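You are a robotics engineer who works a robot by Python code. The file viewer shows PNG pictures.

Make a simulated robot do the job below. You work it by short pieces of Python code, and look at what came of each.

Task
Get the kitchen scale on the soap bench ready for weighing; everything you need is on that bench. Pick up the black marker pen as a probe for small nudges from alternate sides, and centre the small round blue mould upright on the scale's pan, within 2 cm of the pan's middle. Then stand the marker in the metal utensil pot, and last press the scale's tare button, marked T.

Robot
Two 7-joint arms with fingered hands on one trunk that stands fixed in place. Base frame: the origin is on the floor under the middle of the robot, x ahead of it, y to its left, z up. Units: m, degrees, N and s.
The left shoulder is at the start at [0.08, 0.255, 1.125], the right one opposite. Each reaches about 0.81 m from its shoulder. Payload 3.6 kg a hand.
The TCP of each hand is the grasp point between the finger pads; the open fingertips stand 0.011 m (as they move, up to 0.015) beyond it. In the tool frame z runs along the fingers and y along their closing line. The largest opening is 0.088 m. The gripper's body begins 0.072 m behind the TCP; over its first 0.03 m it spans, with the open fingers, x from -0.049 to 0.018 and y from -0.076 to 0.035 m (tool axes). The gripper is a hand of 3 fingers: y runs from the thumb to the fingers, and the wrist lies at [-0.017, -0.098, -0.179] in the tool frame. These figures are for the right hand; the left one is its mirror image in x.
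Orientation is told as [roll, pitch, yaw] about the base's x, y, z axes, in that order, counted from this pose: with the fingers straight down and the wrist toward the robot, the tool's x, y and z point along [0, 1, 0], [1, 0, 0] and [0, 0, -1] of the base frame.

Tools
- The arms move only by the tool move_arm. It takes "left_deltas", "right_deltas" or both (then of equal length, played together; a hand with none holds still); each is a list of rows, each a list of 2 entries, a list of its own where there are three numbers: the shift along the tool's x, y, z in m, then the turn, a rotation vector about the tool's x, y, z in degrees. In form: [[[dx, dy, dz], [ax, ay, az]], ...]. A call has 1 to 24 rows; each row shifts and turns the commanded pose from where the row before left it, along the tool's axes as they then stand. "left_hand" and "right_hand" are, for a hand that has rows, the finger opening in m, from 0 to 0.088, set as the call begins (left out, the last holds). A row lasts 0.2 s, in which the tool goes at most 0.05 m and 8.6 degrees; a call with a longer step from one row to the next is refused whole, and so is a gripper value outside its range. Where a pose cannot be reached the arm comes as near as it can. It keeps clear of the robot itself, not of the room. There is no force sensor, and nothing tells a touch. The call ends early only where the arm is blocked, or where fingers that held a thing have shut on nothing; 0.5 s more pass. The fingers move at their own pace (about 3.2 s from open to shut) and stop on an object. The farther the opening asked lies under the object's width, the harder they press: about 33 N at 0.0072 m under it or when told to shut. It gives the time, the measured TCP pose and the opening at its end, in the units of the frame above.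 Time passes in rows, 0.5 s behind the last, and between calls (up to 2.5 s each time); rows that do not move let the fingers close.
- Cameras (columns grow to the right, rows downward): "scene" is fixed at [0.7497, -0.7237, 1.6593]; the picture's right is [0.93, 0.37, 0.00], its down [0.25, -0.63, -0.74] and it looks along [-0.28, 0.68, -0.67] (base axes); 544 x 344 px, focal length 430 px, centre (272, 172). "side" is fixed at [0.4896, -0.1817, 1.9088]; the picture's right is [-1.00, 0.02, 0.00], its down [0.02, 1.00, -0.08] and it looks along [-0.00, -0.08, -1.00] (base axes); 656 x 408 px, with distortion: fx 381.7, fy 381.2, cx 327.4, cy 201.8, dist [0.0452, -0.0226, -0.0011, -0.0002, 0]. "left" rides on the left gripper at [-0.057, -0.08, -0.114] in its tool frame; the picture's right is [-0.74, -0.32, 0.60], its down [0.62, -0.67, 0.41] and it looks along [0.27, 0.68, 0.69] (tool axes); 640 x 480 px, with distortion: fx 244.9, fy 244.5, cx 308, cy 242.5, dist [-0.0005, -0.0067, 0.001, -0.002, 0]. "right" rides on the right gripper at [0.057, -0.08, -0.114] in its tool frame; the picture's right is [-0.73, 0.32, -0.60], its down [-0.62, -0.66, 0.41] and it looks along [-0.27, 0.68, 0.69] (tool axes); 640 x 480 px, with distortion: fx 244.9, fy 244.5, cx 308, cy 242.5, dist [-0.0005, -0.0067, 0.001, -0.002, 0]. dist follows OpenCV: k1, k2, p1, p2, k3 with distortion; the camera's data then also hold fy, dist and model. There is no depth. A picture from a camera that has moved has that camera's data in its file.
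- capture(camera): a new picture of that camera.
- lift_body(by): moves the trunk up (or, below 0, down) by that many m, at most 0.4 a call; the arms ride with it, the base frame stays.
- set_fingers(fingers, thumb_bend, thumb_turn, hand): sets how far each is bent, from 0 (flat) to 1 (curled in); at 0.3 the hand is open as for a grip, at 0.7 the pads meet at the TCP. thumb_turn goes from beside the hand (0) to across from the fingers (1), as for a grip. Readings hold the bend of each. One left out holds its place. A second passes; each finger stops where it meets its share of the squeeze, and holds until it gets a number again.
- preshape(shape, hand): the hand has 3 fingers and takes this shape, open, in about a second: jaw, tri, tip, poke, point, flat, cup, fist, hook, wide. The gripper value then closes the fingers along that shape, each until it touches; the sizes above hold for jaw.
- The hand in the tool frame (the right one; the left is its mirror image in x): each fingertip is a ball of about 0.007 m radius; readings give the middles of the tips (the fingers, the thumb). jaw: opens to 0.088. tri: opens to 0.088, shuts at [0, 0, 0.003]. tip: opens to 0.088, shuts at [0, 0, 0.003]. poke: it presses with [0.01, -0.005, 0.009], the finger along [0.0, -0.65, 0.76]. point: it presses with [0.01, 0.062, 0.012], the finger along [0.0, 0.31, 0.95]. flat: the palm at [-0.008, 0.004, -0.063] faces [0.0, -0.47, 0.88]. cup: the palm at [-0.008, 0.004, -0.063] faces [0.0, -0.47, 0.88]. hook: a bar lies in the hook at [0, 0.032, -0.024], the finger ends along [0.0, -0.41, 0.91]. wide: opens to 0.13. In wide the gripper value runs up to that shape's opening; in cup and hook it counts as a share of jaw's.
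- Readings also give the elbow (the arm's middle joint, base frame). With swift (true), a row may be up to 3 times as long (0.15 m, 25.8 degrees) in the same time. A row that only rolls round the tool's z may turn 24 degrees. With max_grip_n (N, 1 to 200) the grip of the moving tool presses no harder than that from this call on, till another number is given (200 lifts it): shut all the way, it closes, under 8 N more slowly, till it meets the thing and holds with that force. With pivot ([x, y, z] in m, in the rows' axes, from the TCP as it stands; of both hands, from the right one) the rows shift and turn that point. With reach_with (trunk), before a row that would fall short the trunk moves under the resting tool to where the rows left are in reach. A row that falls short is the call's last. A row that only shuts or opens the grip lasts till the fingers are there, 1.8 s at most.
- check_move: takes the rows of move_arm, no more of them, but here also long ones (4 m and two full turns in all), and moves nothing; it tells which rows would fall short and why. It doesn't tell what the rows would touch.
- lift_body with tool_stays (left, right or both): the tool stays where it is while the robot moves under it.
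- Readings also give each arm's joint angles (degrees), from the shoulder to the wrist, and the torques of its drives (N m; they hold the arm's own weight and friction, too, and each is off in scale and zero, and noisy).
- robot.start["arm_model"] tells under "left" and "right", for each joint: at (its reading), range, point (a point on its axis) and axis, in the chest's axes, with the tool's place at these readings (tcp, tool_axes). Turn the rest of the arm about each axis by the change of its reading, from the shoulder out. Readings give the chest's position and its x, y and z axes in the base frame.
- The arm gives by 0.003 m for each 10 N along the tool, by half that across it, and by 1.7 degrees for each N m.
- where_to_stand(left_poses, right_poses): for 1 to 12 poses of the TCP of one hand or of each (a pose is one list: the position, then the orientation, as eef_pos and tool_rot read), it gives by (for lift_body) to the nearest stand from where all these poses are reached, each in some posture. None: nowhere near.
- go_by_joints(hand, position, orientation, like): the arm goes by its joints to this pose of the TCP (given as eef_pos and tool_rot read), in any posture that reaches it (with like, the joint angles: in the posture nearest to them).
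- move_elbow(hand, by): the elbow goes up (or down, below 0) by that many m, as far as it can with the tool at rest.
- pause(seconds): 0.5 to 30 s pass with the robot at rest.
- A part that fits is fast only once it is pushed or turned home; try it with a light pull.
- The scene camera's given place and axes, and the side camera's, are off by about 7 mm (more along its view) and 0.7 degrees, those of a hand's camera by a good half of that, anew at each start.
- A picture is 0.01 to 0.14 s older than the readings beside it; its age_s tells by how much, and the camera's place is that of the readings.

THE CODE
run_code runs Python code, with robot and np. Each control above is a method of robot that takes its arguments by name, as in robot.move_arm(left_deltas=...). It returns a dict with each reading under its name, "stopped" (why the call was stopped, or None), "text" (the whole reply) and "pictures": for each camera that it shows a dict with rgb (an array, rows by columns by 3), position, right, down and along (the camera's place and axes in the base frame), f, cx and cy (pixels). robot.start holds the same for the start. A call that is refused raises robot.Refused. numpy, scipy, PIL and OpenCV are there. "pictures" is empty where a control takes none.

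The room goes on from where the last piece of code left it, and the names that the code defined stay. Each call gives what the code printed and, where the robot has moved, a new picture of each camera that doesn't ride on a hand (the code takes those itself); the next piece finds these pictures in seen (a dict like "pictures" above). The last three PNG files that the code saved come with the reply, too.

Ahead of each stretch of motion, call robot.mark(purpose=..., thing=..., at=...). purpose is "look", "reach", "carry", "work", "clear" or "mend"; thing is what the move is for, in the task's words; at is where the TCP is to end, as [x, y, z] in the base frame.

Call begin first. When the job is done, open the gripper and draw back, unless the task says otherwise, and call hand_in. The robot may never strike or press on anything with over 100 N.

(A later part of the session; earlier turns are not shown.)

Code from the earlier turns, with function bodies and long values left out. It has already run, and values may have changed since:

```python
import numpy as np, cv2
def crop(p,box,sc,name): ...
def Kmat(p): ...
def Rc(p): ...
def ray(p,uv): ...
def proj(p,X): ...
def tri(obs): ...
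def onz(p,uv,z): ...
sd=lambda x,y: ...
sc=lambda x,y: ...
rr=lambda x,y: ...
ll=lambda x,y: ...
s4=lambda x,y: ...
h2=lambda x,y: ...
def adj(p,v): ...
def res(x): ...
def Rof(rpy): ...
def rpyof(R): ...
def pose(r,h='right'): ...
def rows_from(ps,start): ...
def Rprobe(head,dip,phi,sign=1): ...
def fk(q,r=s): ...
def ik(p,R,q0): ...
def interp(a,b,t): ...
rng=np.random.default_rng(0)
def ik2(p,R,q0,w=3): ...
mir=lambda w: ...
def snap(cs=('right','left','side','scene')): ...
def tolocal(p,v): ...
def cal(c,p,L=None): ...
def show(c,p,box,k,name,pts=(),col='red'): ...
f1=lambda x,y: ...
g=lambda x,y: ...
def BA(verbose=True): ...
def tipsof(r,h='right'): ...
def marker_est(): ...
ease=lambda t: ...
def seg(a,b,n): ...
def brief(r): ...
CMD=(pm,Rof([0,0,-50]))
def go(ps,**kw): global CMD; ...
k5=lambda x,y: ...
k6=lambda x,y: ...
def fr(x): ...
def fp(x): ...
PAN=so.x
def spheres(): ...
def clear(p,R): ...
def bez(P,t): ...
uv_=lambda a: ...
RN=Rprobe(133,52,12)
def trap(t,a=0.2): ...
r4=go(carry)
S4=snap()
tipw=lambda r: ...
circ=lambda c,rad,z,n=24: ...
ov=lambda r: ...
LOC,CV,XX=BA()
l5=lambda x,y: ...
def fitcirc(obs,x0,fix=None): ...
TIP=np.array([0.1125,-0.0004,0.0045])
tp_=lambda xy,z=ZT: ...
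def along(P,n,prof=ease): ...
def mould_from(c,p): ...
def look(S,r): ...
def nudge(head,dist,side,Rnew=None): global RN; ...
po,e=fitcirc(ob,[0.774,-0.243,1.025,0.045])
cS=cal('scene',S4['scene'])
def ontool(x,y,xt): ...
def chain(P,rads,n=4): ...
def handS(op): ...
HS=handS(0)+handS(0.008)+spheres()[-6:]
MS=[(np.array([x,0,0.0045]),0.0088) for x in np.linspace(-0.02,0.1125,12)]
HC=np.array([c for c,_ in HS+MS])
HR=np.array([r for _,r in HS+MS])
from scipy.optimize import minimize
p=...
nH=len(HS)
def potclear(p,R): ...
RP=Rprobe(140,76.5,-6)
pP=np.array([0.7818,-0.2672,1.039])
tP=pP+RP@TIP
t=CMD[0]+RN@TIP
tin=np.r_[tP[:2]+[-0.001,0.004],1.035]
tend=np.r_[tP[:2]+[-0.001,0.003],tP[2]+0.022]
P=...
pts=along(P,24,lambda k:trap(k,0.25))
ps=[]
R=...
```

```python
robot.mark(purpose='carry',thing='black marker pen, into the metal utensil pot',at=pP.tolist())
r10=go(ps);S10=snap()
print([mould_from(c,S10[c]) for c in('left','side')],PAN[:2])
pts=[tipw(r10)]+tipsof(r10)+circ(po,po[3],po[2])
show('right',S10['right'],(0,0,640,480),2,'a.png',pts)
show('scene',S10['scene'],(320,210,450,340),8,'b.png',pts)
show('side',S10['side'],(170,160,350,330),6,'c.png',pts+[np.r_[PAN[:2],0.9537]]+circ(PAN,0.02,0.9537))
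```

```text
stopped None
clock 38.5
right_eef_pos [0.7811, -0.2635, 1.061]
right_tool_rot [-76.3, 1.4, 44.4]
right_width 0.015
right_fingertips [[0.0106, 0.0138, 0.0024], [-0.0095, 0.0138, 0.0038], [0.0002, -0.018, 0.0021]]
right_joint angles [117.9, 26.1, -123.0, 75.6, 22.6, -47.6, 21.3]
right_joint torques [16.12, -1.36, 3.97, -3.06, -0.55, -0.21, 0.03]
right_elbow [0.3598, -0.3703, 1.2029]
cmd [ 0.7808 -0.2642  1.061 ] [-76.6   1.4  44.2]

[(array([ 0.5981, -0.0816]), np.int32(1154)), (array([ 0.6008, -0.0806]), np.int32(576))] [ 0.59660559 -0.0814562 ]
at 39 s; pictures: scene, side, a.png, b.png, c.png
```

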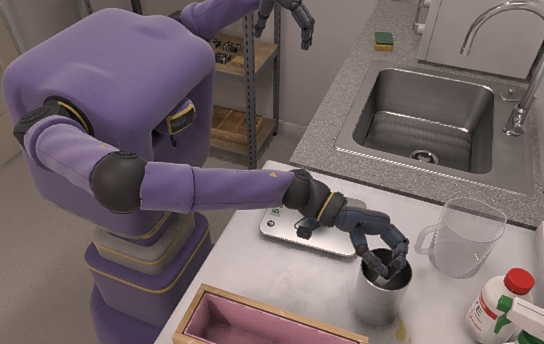

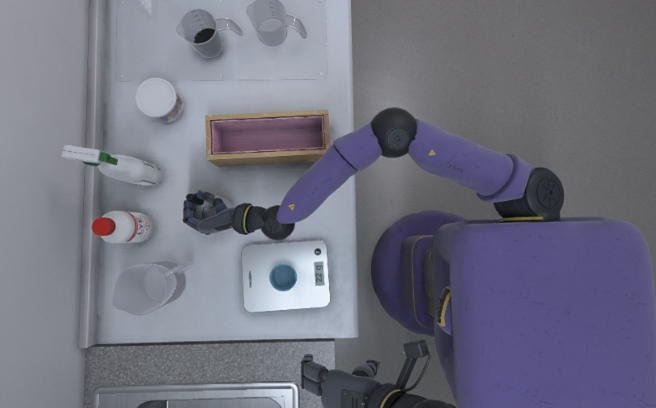

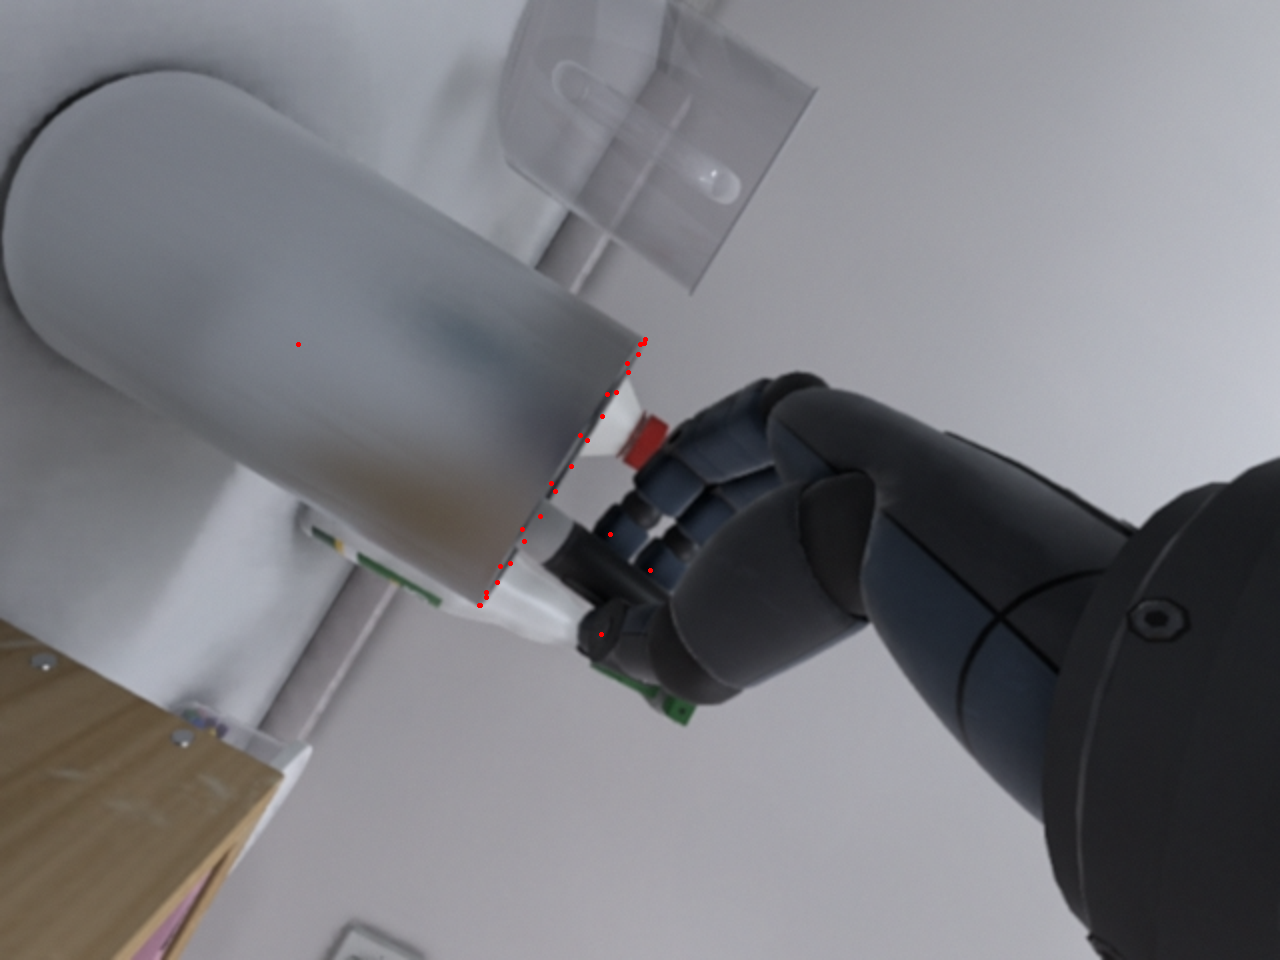

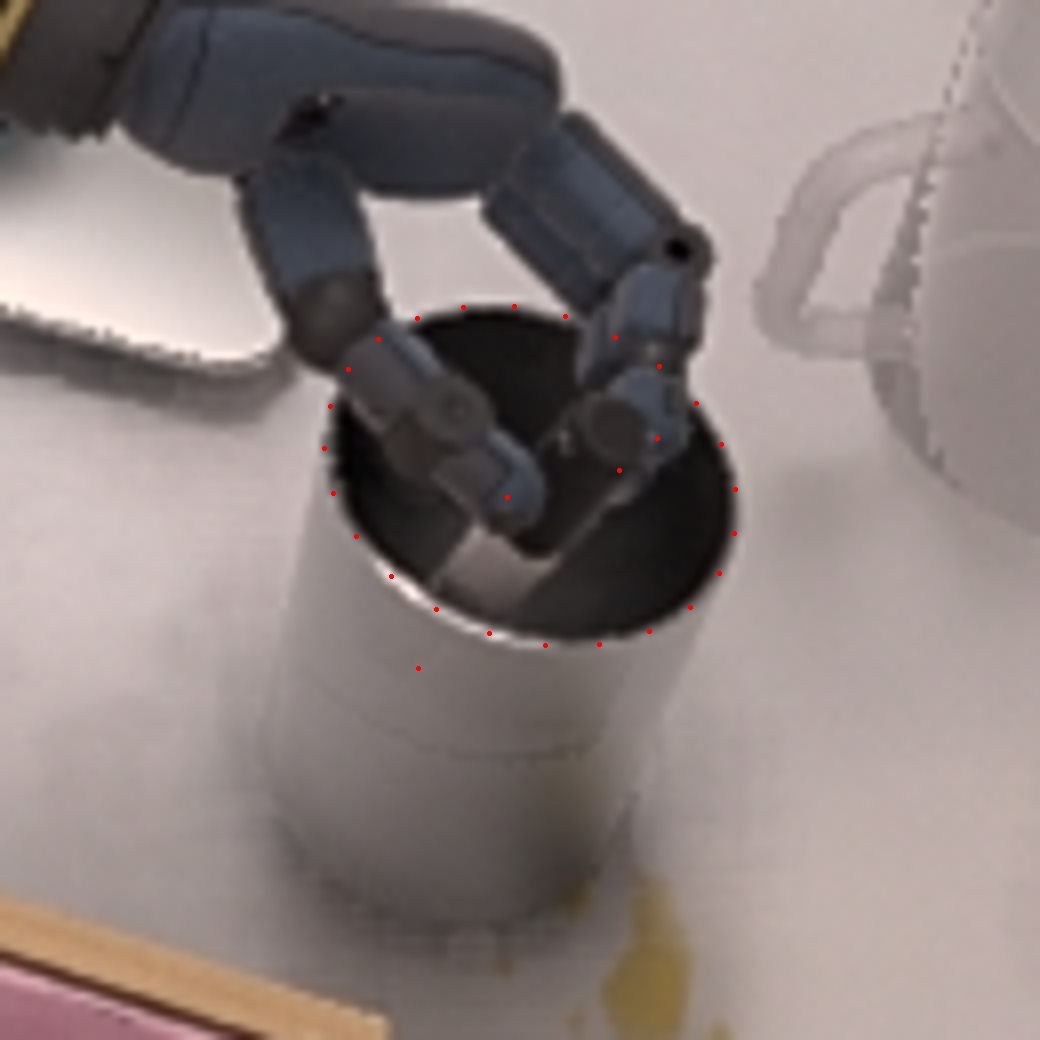

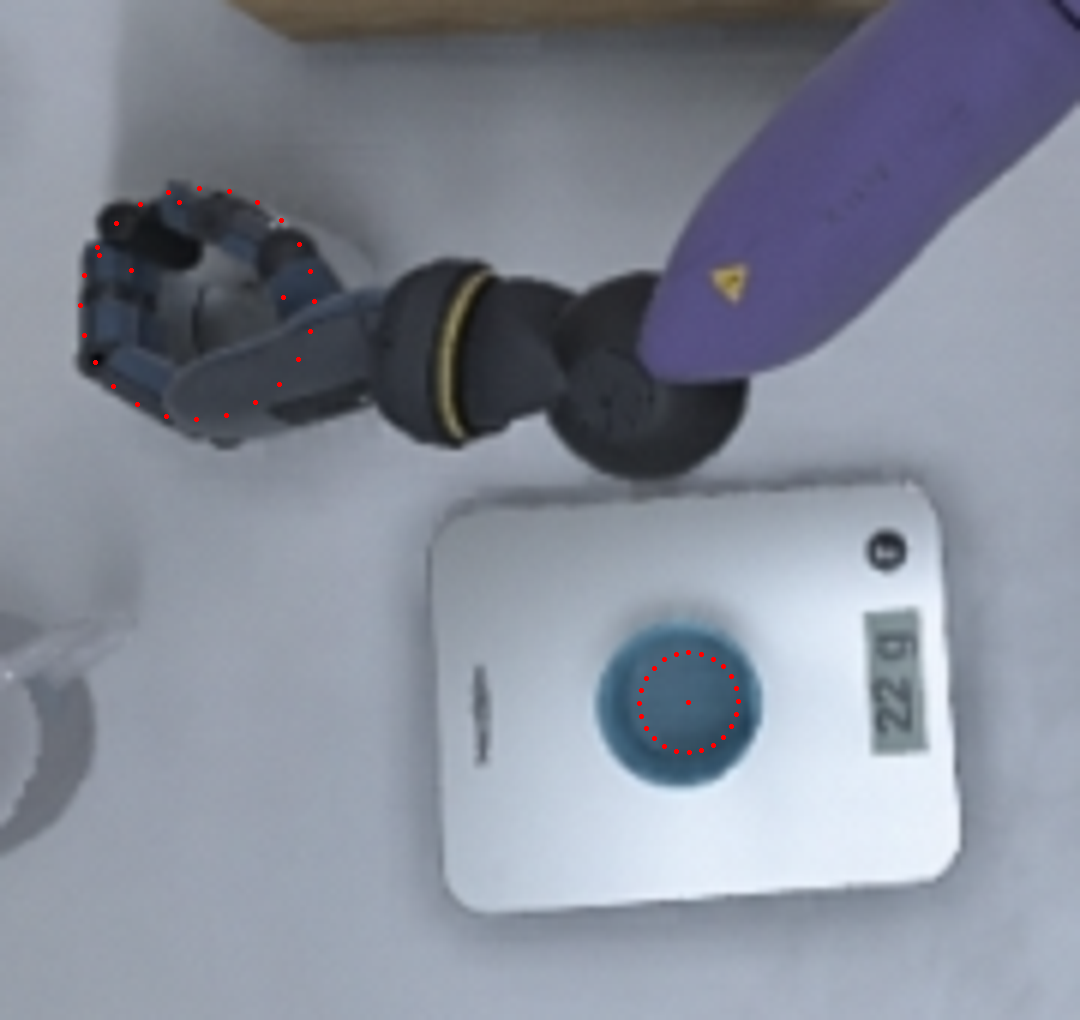

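```python
pP=np.array([0.7818,-0.267,1.0385])
robot.mark(purpose='carry',thing='black marker pen, into the metal utensil pot',at=pP.tolist())
r11=go(seg(CMD,(pP,RP),4))
assert r11['stopped'] is None
robot.mark(purpose='clear',thing='black marker pen',at=pP.tolist())
r11=go([CMD],right_hand=0.032);S11=snap()
pts=circ(po,po[3],po[2])
show('right',S11['right'],(0,0,640,480),2,'a.png',pts)
show('scene',S11['scene'],(320,210,450,340),8,'b.png',pts)
show('side',S11['side'],(170,170,260,250),10,'c.png',pts)
```

```text
stopped None
clock 39.7
right_eef_pos [0.7826, -0.2666, 1.039]
right_tool_rot [-76.5, 1.4, 44.3]
right_width 0.0153
right_fingertips [[0.0106, 0.0138, 0.0024], [-0.0095, 0.0138, 0.0038], [0.0009, -0.0163, 0.0022]]
right_joint angles [115.5, 25.9, -123.9, 74.8, 19.3, -47.2, 24.5]
right_joint torques [16.42, -1.08, 4.04, -2.9, -0.52, -0.27, 0.07]
right_elbow [0.3645, -0.371, 1.1927]
cmd [ 0.7818 -0.267   1.0385] [-76.6   1.4  44.2]

stopped None
clock 40.9
right_eef_pos [0.7824, -0.2663, 1.0394]
right_tool_rot [-76.4, 1.4, 44.4]
right_width 0.032
right_fingertips [[0.0091, 0.0225, 0.004], [-0.0097, 0.0233, 0.0036], [-0.0003, -0.0254, 0.0019]]
right_joint angles [115.5, 25.9, -123.9, 74.8, 19.3, -47.2, 24.5]
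right_joint torques [16.44, -1.17, 3.92, -2.85, -0.5, -0.29, 0.06]
right_elbow [0.3645, -0.371, 1.1927]
cmd [ 0.7818 -0.267   1.0385] [-76.6   1.4  44.2]
at 41 s; pictures: scene, side, a.png, b.png, c.png
```

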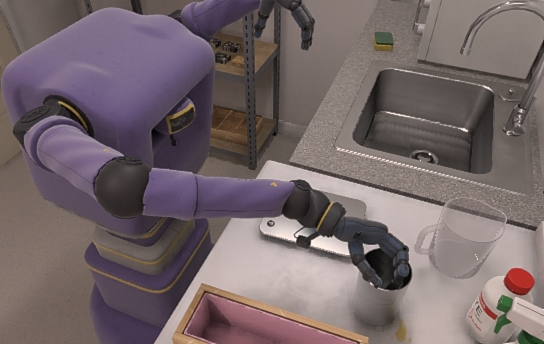

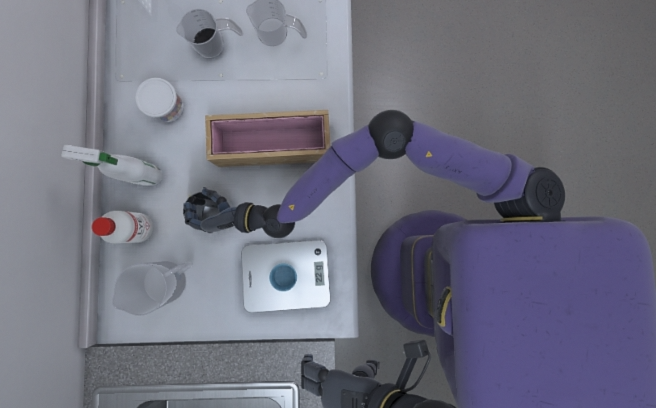

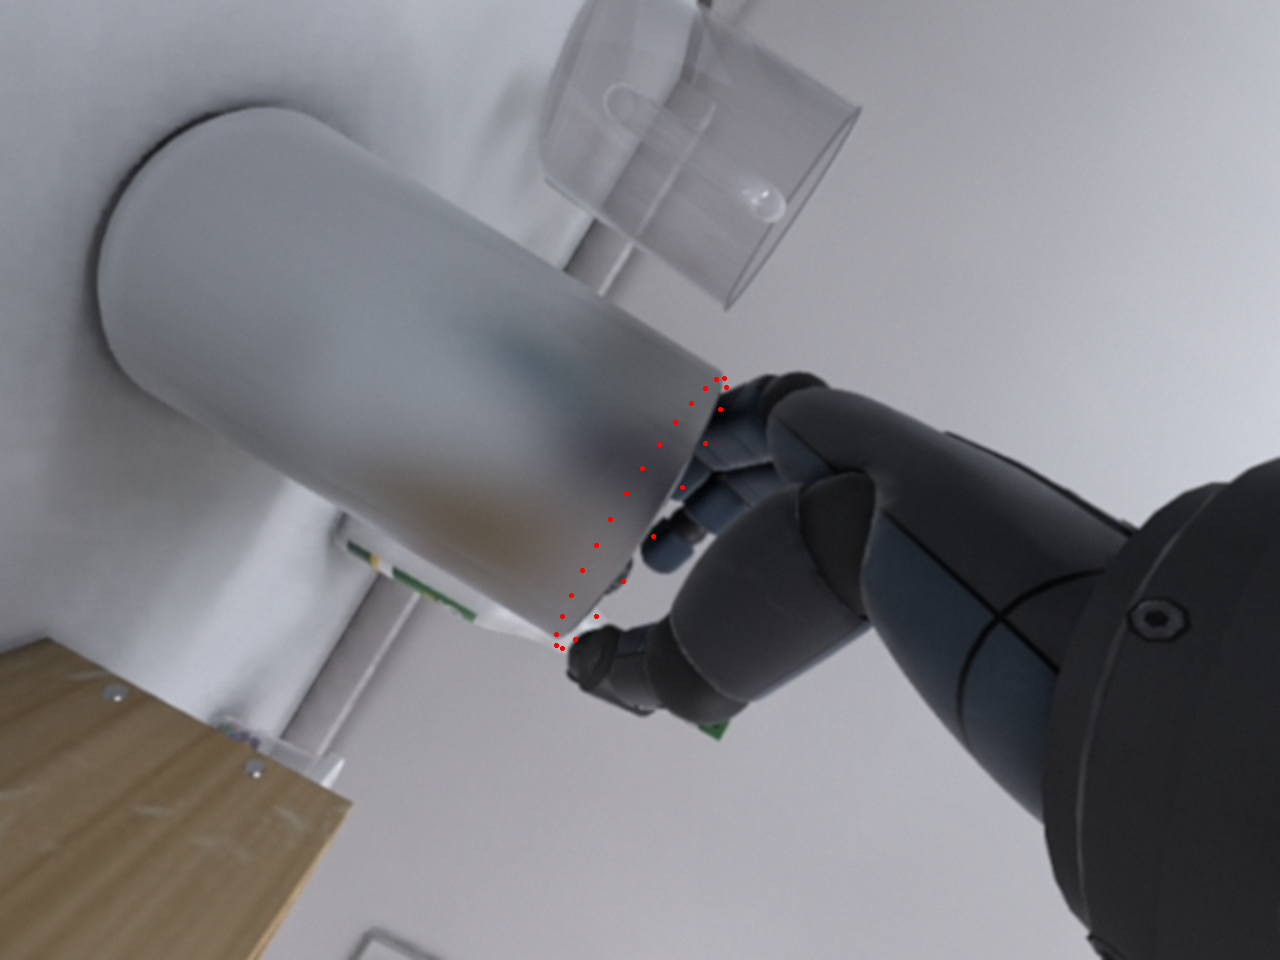

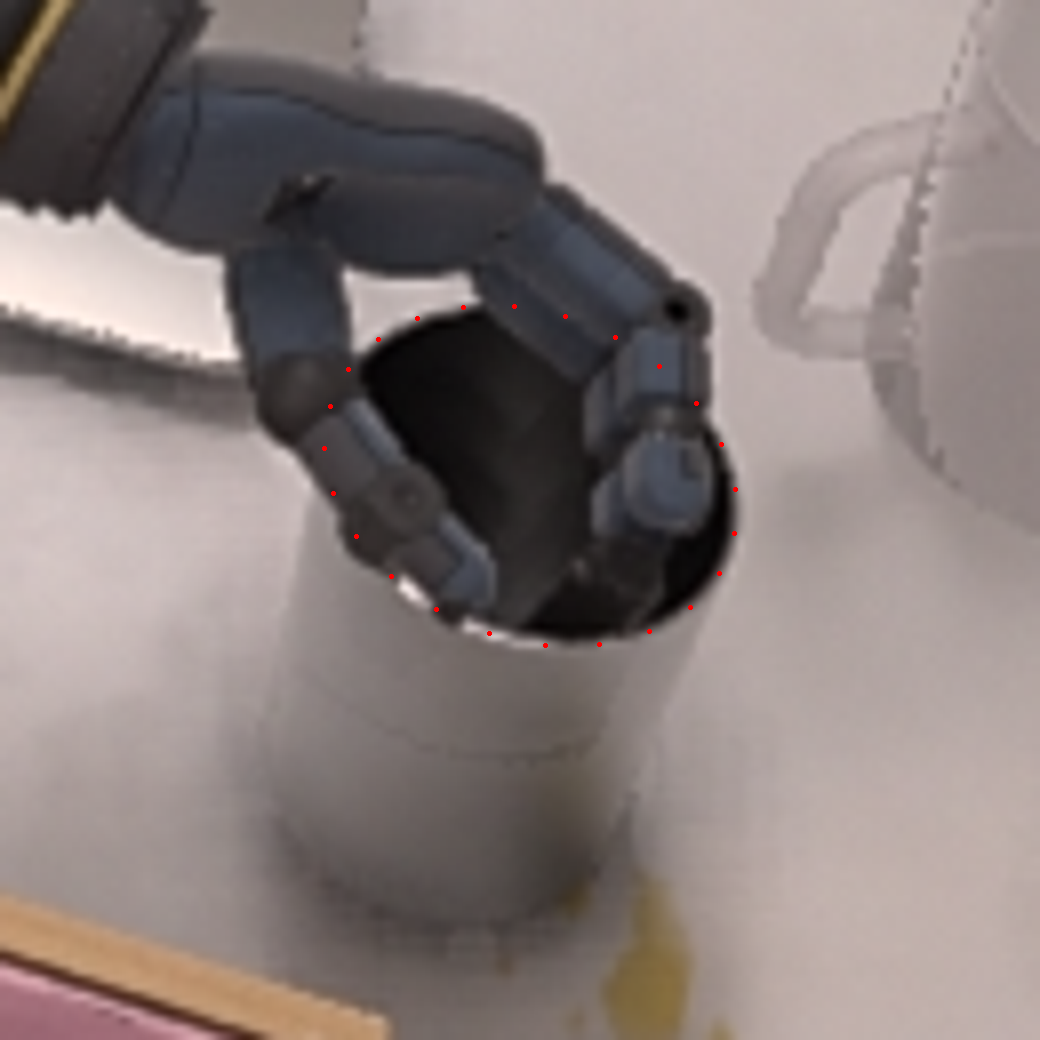

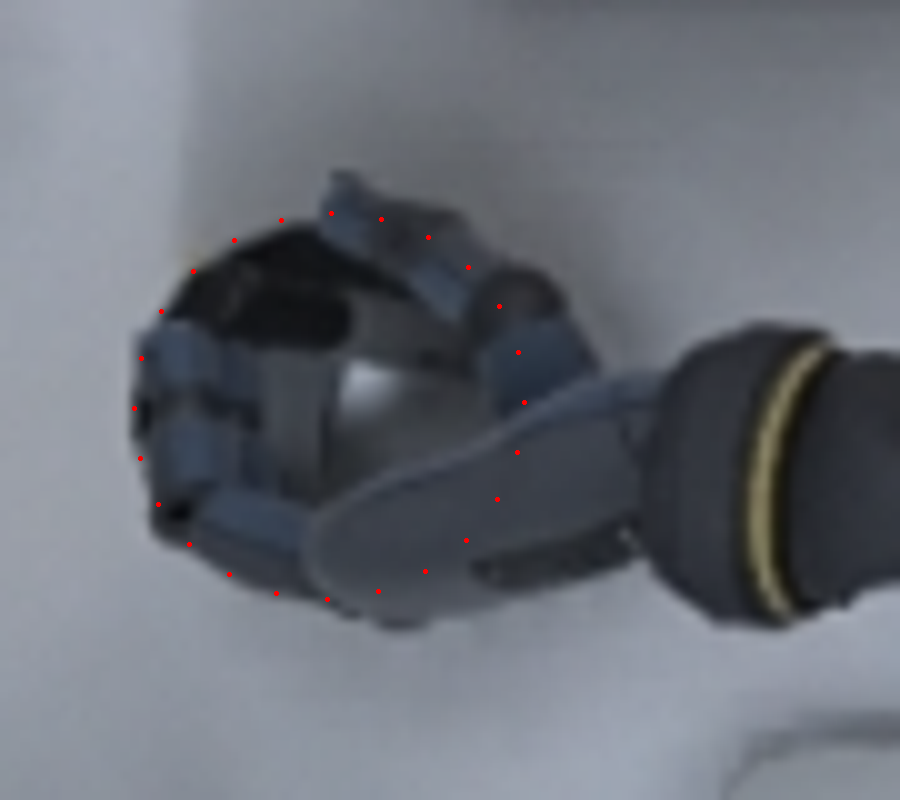

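```python
T=XX['T'].copy();RT=Rof([-8,0,45]);PT=np.array([0.01,0.062,0.012])
pH=T+[0,0,0.04]-RT@PT;ps=[]
for t in np.linspace(0,1,19)[1:]:
    p=bez([pP,pP+[0,0.005,0.085],pH+[0.06,-0.01,0.14],pH],trap(t,0.3))
    ps.append((p,interp((pP,RP),(pH,RT),ease(np.clip((t-0.15)/0.8,0,1)))[1]))
HC=np.array([c for c,_ in HS]);HR=np.array([r for _,r in HS])
for p,R in ps: 
    w=p+HC@R.T;print(p.round(3),potclear(p,R).min().round(3),(w[:,2]-HR).min().round(3),(w[:,1]-HR).min().round(3))
robot.mark(purpose='reach',thing="scale's tare button, marked T",at=pH.tolist())
r12=go(ps)
assert r12['stopped'] is None
r12=robot.preshape(shape='point',hand='right');brief(r12);S12=snap()
pts=[T]+tipsof(r12)+[pose(r12)[0]+pose(r12)[1]@PT]
print(np.round(pts,4))
show('right',S12['right'],(160,80,480,400),3,'a.png',pts)
show('left',S12['left'],(420,190,600,350),6,'b.png',pts)
show('side',S12['side'],(170,160,370,330),6,'c.png',pts)
```

```text
[ 0.782 -0.267  1.04 ] 0.005 0.988 -0.294
[ 0.781 -0.266  1.046] 0.009 0.993 -0.294
[ 0.779 -0.265  1.054] 0.016 1.002 -0.293
[ 0.772 -0.263  1.065] 0.026 1.016 -0.291
[ 0.76  -0.259  1.076] 0.038 1.034 -0.287
[ 0.739 -0.253  1.086] 0.043 1.054 -0.281
[ 0.714 -0.246  1.092] 0.046 1.072 -0.274
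[ 0.684 -0.238  1.094] 0.059 1.075 -0.266
[ 0.652 -0.23   1.092] 0.081 1.073 -0.257
[ 0.619 -0.222  1.085] 0.103 1.068 -0.259
[ 0.587 -0.214  1.075] 0.127 1.058 -0.265
[ 0.555 -0.206  1.059] 0.153 1.044 -0.271
[ 0.527 -0.199  1.04 ] 0.177 1.025 -0.278
[ 0.506 -0.195  1.02 ] 0.196 1.006 -0.285
[ 0.492 -0.192  1.002] 0.208 0.989 -0.292
[ 0.484 -0.19   0.988] 0.215 0.975 -0.296
[ 0.479 -0.189  0.979] 0.219 0.967 -0.298
[ 0.478 -0.189  0.976] 0.22 0.964 -0.298
stopped None
clock 44.8
right_eef_pos [0.4775, -0.1897, 0.9768]
right_tool_rot [-7.9, 0.1, 45.2]
right_width 0.0321
right_fingertips [[0.0091, 0.0225, 0.004], [-0.0097, 0.0233, 0.0036], [-0.0003, -0.0254, 0.0019]]
right_joint angles [126.8, 56.5, -115.8, 127.2, 75.4, -48.9, 30.0]
right_joint torques [10.0, -2.52, 4.31, -1.36, -0.23, 0.46, 0.07]
right_elbow [0.2586, -0.5001, 1.2052]
cmd [ 0.4781 -0.1893  0.9759] [-8.  0. 45.]

stopped None
clock 46.4
right_eef_pos [0.4777, -0.1897, 0.9771]
right_tool_rot [-8.0, 0.0, 45.2]
right_width 0.0827
right_fingertips [[0.0104, 0.0166, 0.0069], [-0.0102, 0.0163, 0.0072], [0.0204, 0.025, -0.0211]]
right_joint angles [126.9, 56.5, -115.8, 127.2, 75.4, -48.9, 30.0]
right_joint torques [10.23, -2.71, 4.23, -1.43, -0.19, 0.37, 0.05]
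right_elbow [0.2586, -0.5001, 1.2052]
[[ 0.5161 -0.1396  0.9227]
 [ 0.4828 -0.1713  0.9688]
 [ 0.4971 -0.186   0.9714]
 [ 0.4789 -0.1557  0.9952]
 [ 0.5155 -0.1399  0.9638]]
at 46 s; pictures: scene, side, a.png, b.png, c.png
```

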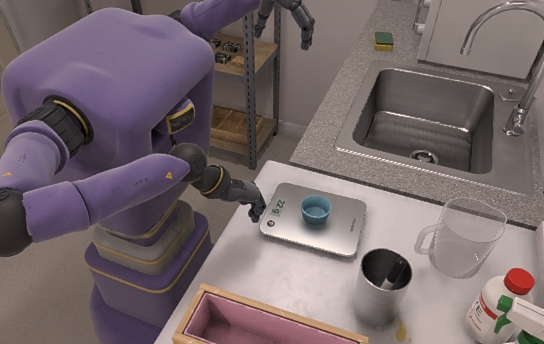

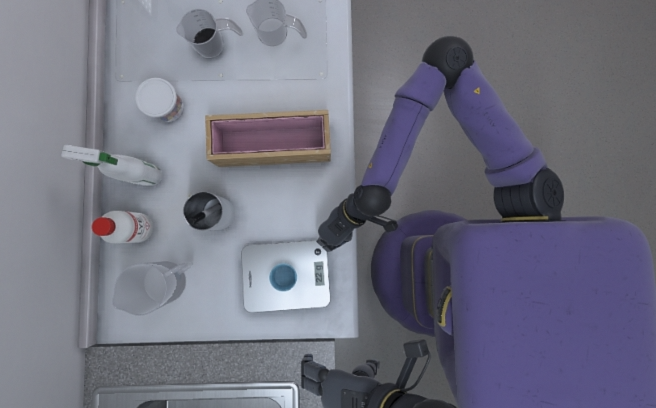

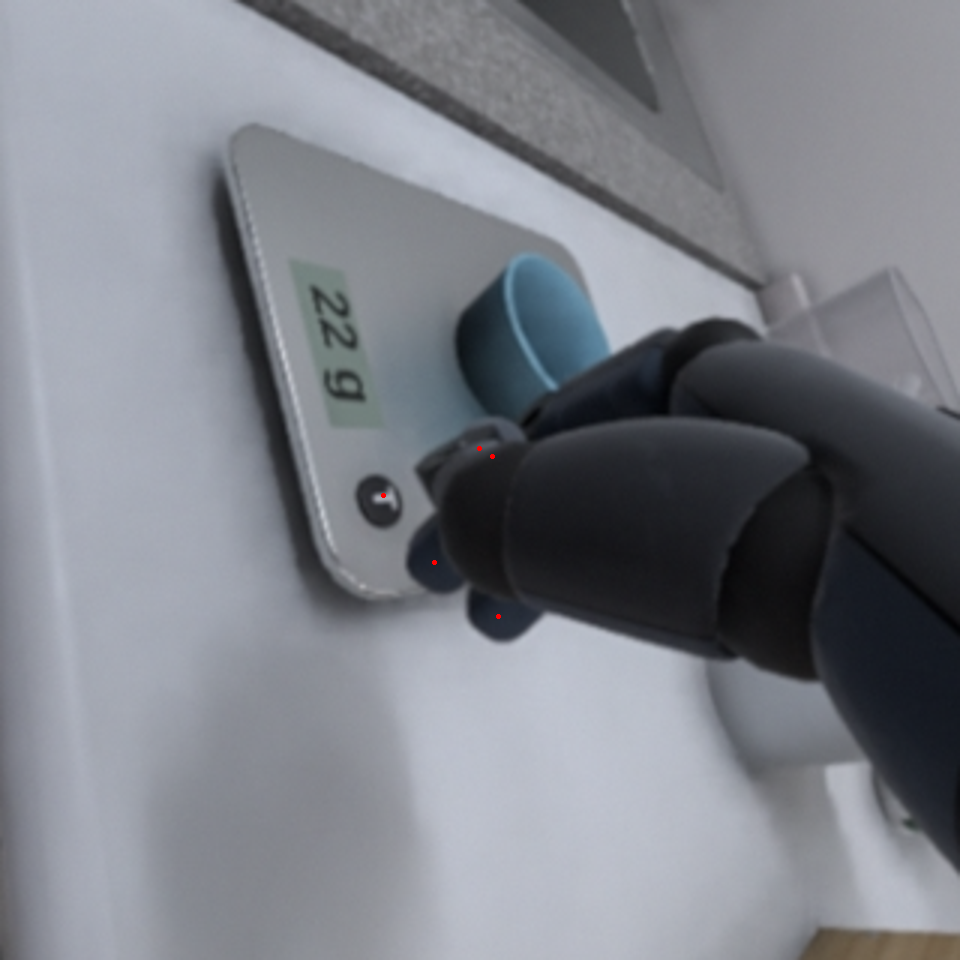

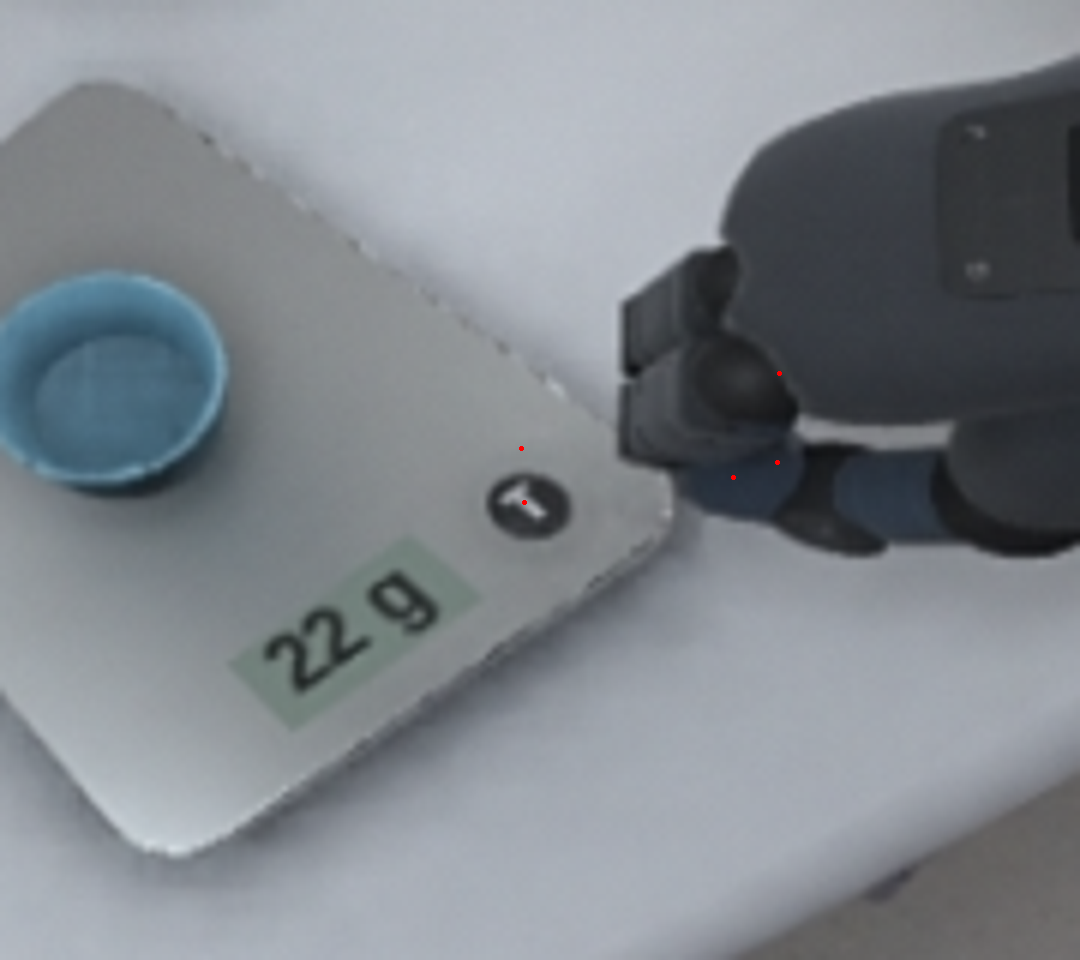

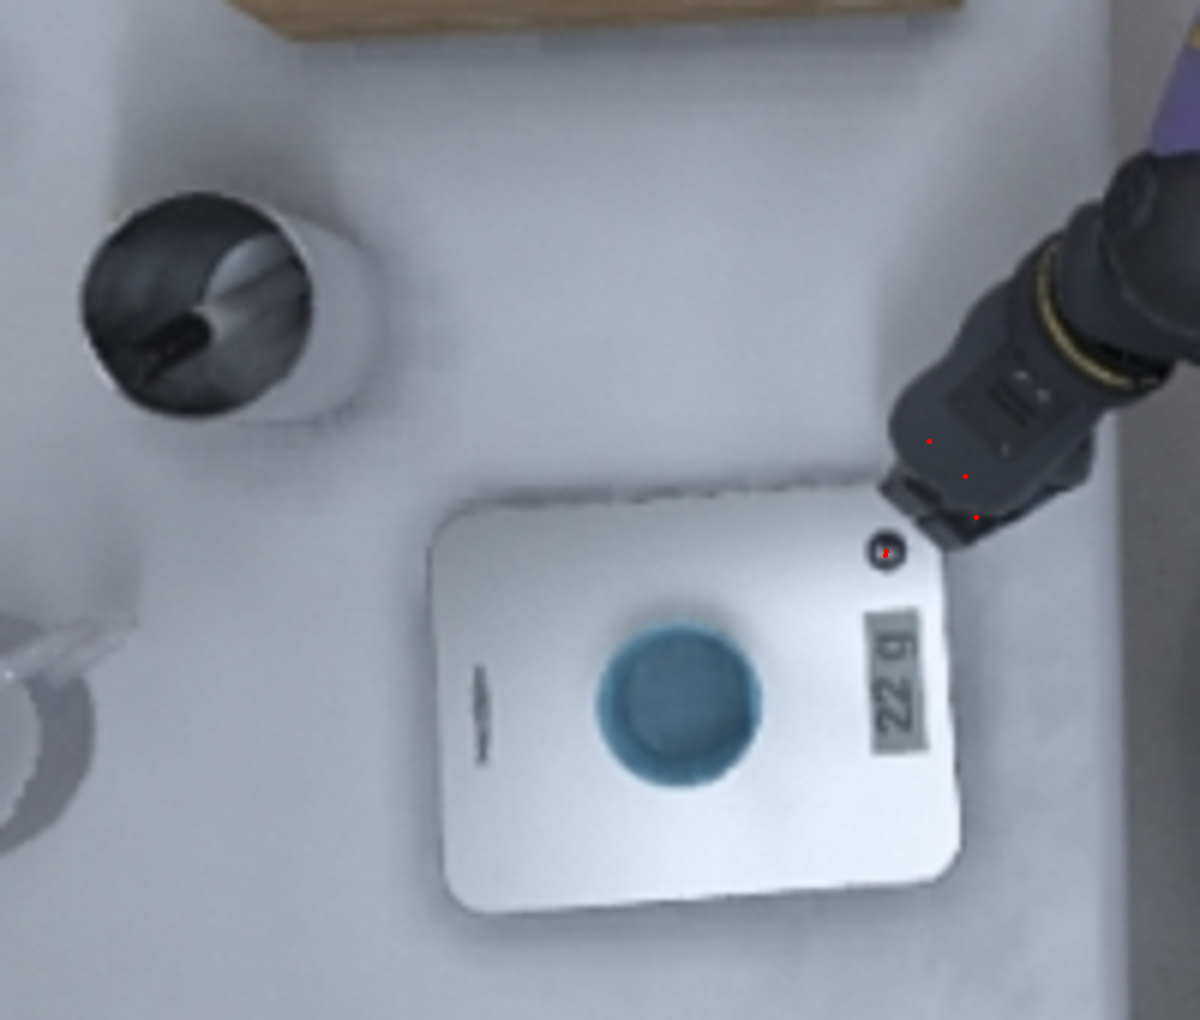

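```python
print(r12['text'])
c_=robot.capture(camera='right');print(c_['text'])
show('scene',seen['scene'],(200,160,300,250),10,'a.png',pts)
show('scene',seen['scene'],(340,230,430,330),9,'b.png')
```

```text
clock: 46.4
left_eef_pos: [0.4743, 0.0198, 1.2818]
left_tool_rot: [0.1, 0.1, 0.0]
left_width: 0.0877
left_shape: jaw
left_bend: [0.3, 0.3, 0.97]
left_fingertips: [[-0.0094, 0.0505, 0.0041], [0.0089, 0.0511, 0.0028], [0.0, -0.0512, 0.0011]]
left_joint angles: [129.0, 7.8, -61.7, 80.6, 77.5, -115.5, 68.2]
left_joint torques: [11.57, 1.36, 4.41, -2.67, -0.38, 0.1, 0.07]
left_elbow: [0.343, 0.2731, 1.2953]
right_eef_pos: [0.4777, -0.1897, 0.9771]
right_tool_rot: [-8.0, 0.0, 45.2]
right_width: 0.0827
right_shape: point
right_bend: [0.59, 0.93, 0.56]
right_fingertips: [[0.0104, 0.0166, 0.0069], [-0.0102, 0.0163, 0.0072], [0.0204, 0.025, -0.0211]]
right_joint angles: [126.9, 56.5, -115.8, 127.2, 75.4, -48.9, 30.0]
right_joint torques: [10.23, -2.71, 4.23, -1.43, -0.19, 0.37, 0.05]
right_elbow: [0.2586, -0.5001, 1.2052]
trunk travel left (down, up): [-0.269, 0.488]
chest position: [0.0636, -0.0012, 1.1288]
chest axes: [[0.9873, 0.0001, -0.1592], [0.0, 1.0, 0.0008], [0.1592, -0.0008, 0.9873]]
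taken
at 46 s; pictures: a.png, b.png
```

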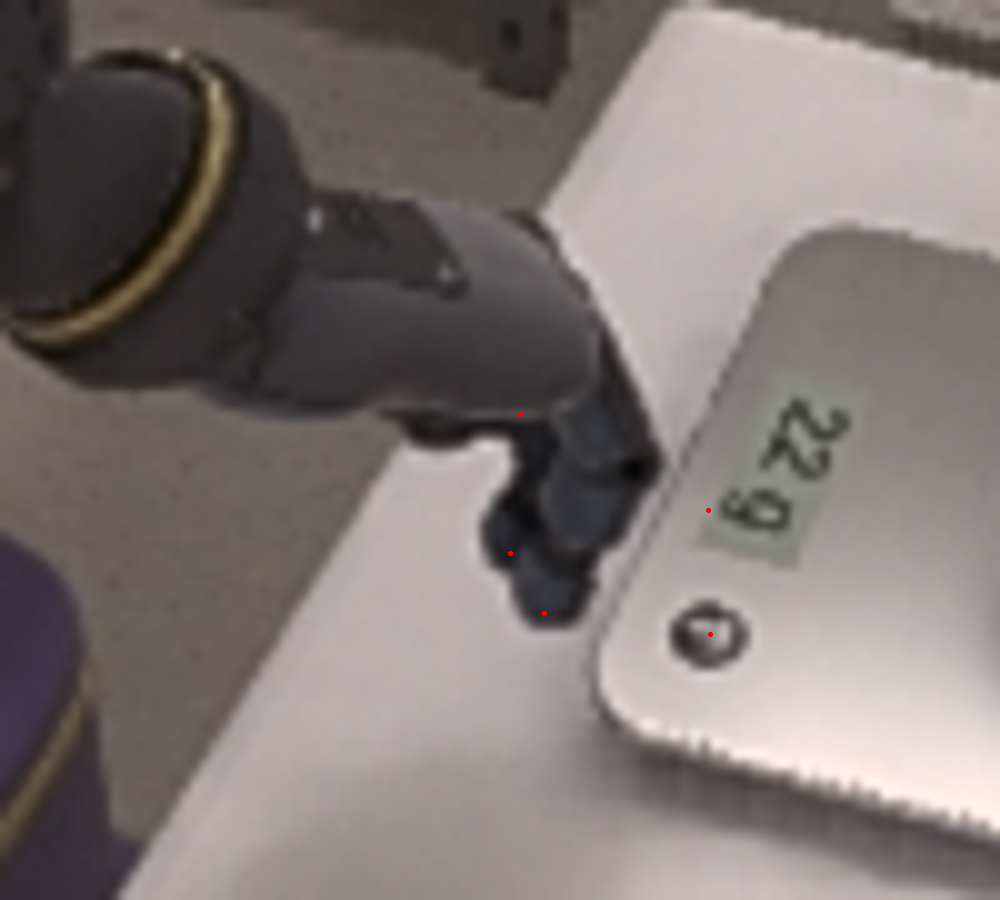

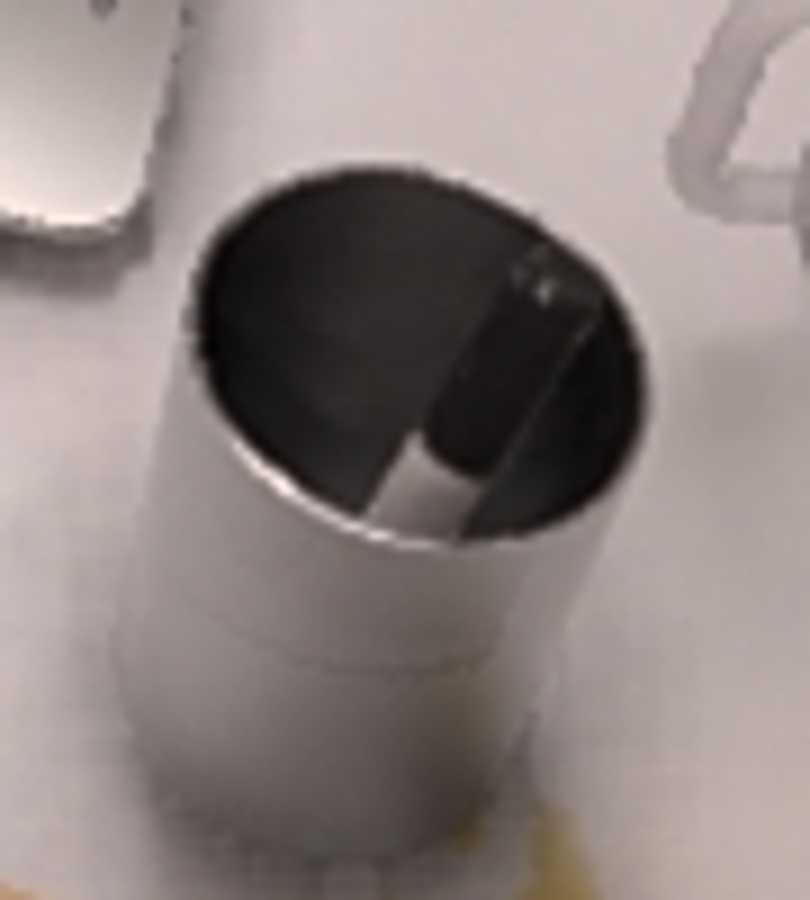

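```python
print(np.abs(cv2.GaussianBlur(c_['pictures']['right']['rgb'].astype(float),(0,0),2)-cv2.GaussianBlur(S12['right']['rgb'].astype(float),(0,0),2)).max())
robot.mark(purpose='mend',thing="finger shape for the scale's tare button",at=pH.tolist())
r13=robot.set_fingers(fingers=0.57,thumb_bend=0.7,thumb_turn=0.3,hand='right');brief(r13);print(r13['right_bend'],r13['right_shape']);S13=snap()
pts=[T]+tipsof(r13);print(np.round(pts,4))
show('right',S13['right'],(160,80,480,400),3,'a.png',pts)
show('left',S13['left'],(440,190,620,350),6,'b.png',pts)
show('scene',S13['scene'],(200,160,300,250),10,'c.png',pts)
cc=cal('right',S12['right'])
print(tri([(cc,(160+379/3-.5,80+501/3-.5)),(cal('left',S12['left']),(420+528/6-.5,190+506/6-.5)),(CV['side0'],sd(739,759)),(CV['scene0'],sc(254,317))]))
```

```text
1.737986939578633
stopped None
clock 47.7
right_eef_pos [0.4777, -0.1897, 0.9771]
right_tool_rot [-7.9, 0.0, 45.2]
right_width 0.0487
right_fingertips [[0.0099, 0.0223, 0.0034], [-0.0094, 0.0223, 0.0036], [0.0632, 0.0009, -0.0255]]
right_joint angles [126.9, 56.5, -115.8, 127.2, 75.4, -48.9, 30.0]
right_joint torques [10.18, -3.07, 4.24, -1.38, -0.19, 0.44, 0.08]
right_elbow [0.2586, -0.5001, 1.2052]
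[0.56, 0.75, 0.24] fingers
[[ 0.5161 -0.1396  0.9227]
 [ 0.4868 -0.1673  0.9724]
 [ 0.5004 -0.1808  0.9748]
 [ 0.4314 -0.1425  0.9937]]
(array([ 0.5154, -0.1399,  0.9214]), [0.0011, 0.0004, 0.0007, 0.001])
at 48 s; pictures: scene, side, a.png, b.png, c.png
```

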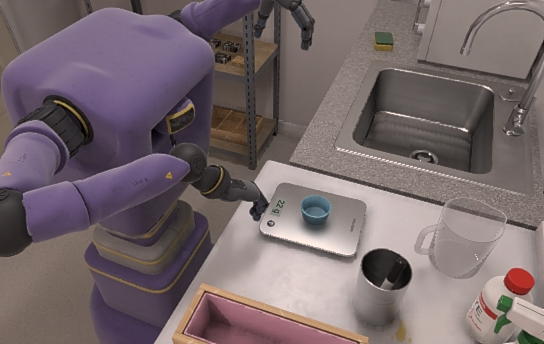

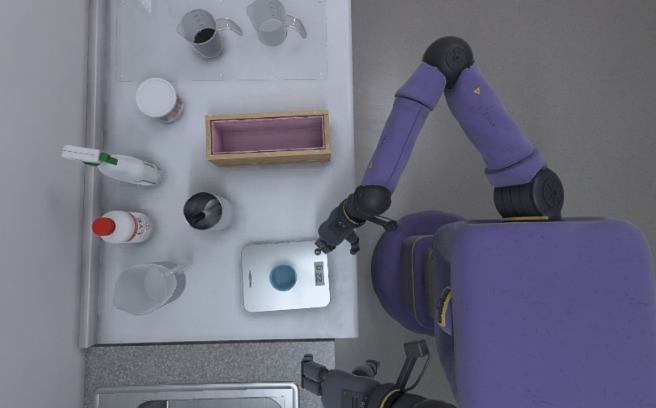

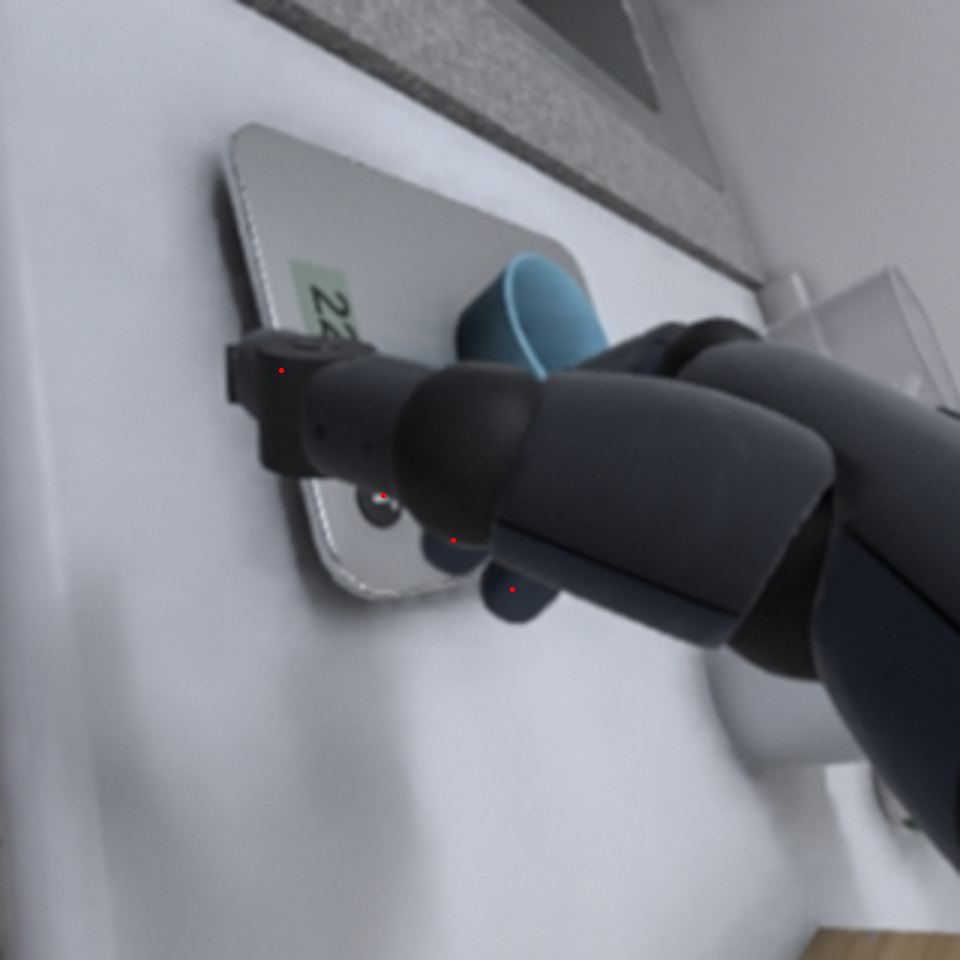

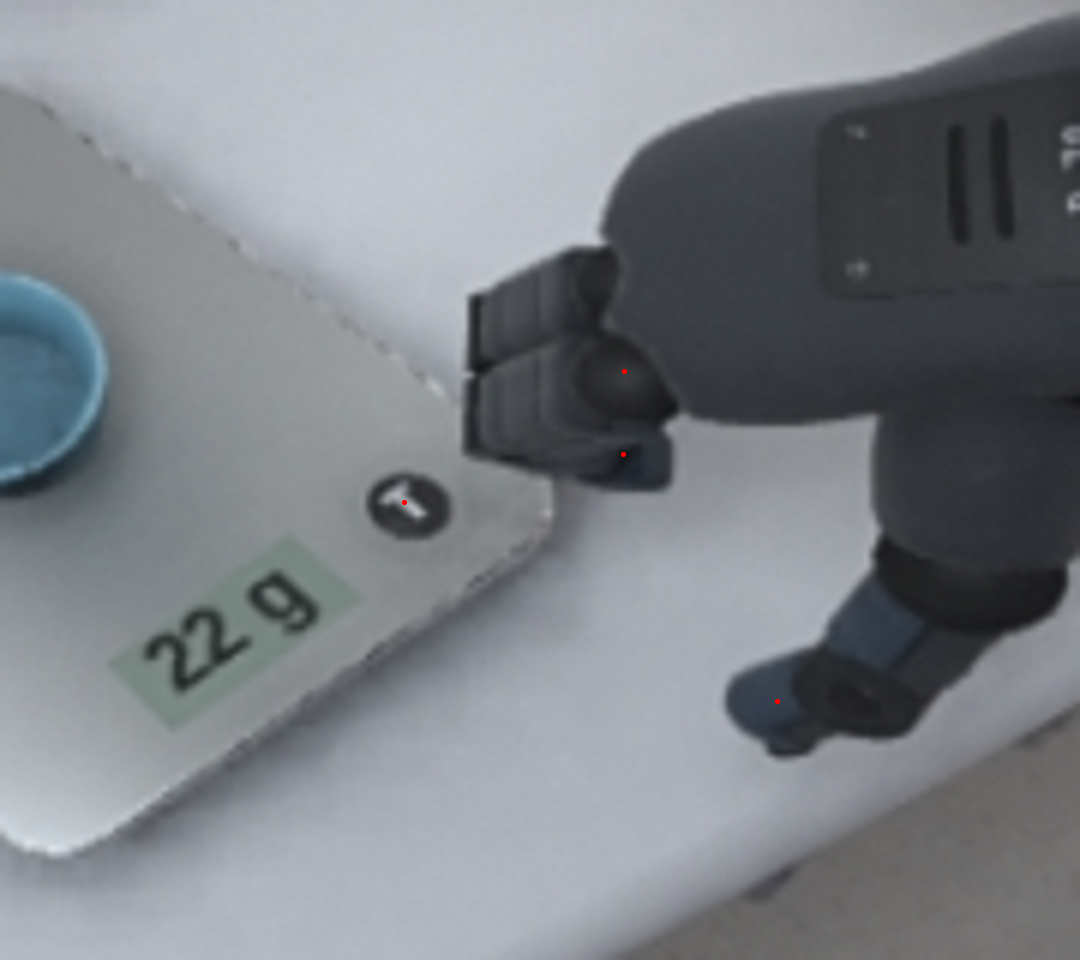

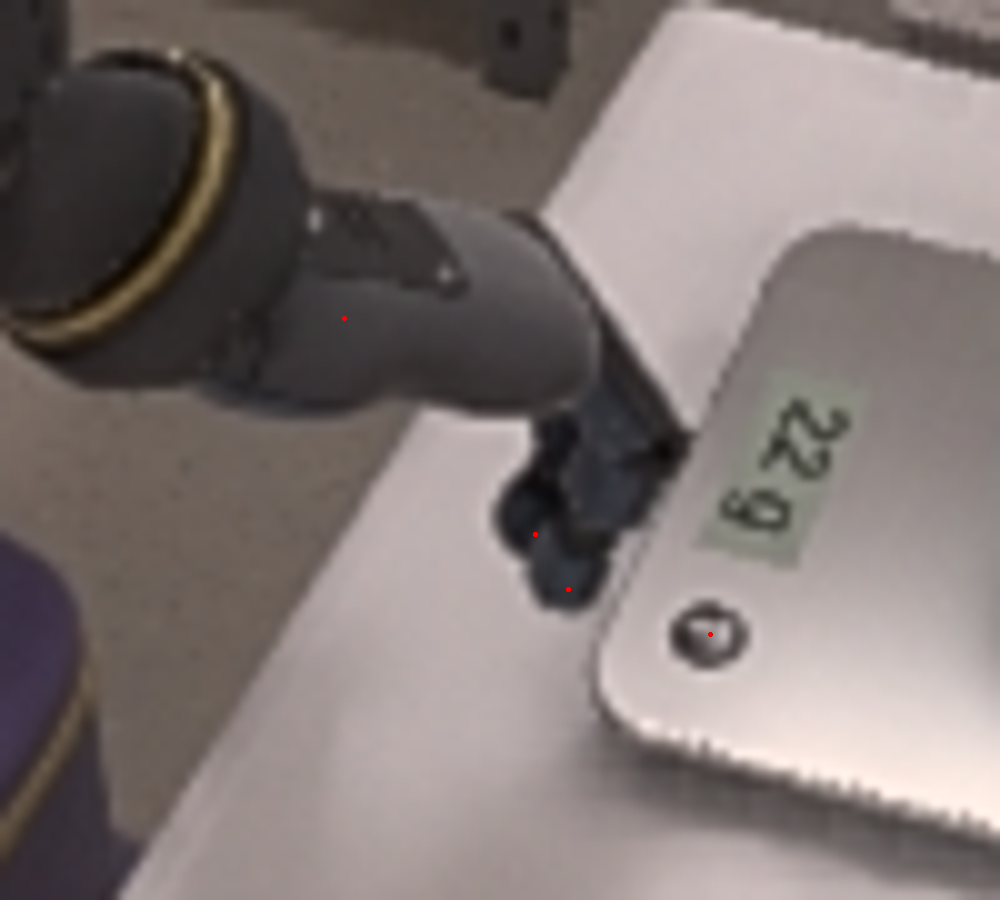

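```python
T=np.array([0.5155,-0.1399,0.922]);RT2=Rof([-14,0,45]);IT=np.array([0.0102,0.0220,0.0034])
fp_=lambda dz:(T+[0,0,0.007+dz]-RT2@IT,RT2)
end=fp_(0.005);ps=[]
for t in np.linspace(0,1,8)[1:]:
    ps.append((bez([pH,end[0]+[0,0,0.03],end[0]],ease(t)),interp((pH,RT),end,ease(t))[1]))
robot.mark(purpose='reach',thing="scale's tare button, marked T",at=end[0].tolist())
r14=go(ps);S14=snap()
pts=[T]+tipsof(r14);print(np.round(pts,4))
show('right',S14['right'],(220,170,400,330),6,'a.png',pts)
show('left',S14['left'],(440,190,620,350),6,'b.png',pts)
show('scene',S14['scene'],(230,180,310,250),12,'c.png',pts)
```

```text
stopped None
clock 49.6
right_eef_pos [0.5055, -0.1621, 0.9397]
right_tool_rot [-14.0, 0.0, 45.1]
right_width 0.0544
right_fingertips [[0.0099, 0.0223, 0.0034], [-0.0094, 0.0223, 0.0036], [0.0668, -0.0054, -0.0253]]
right_joint angles [121.1, 47.2, -117.5, 123.5, 60.6, -48.7, 40.5]
right_joint torques [11.61, -1.93, 4.32, -1.06, -0.23, 0.29, 0.06]
right_elbow [0.3003, -0.4668, 1.2034]
cmd [ 0.5064 -0.1619  0.9398] [-14.   0.  45.]

[[ 0.5155 -0.1399  0.922 ]
 [ 0.515  -0.1401  0.934 ]
 [ 0.5283 -0.1534  0.9385]
 [ 0.4514 -0.1159  0.9481]]
at 50 s; pictures: scene, side, a.png, b.png, c.png
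```

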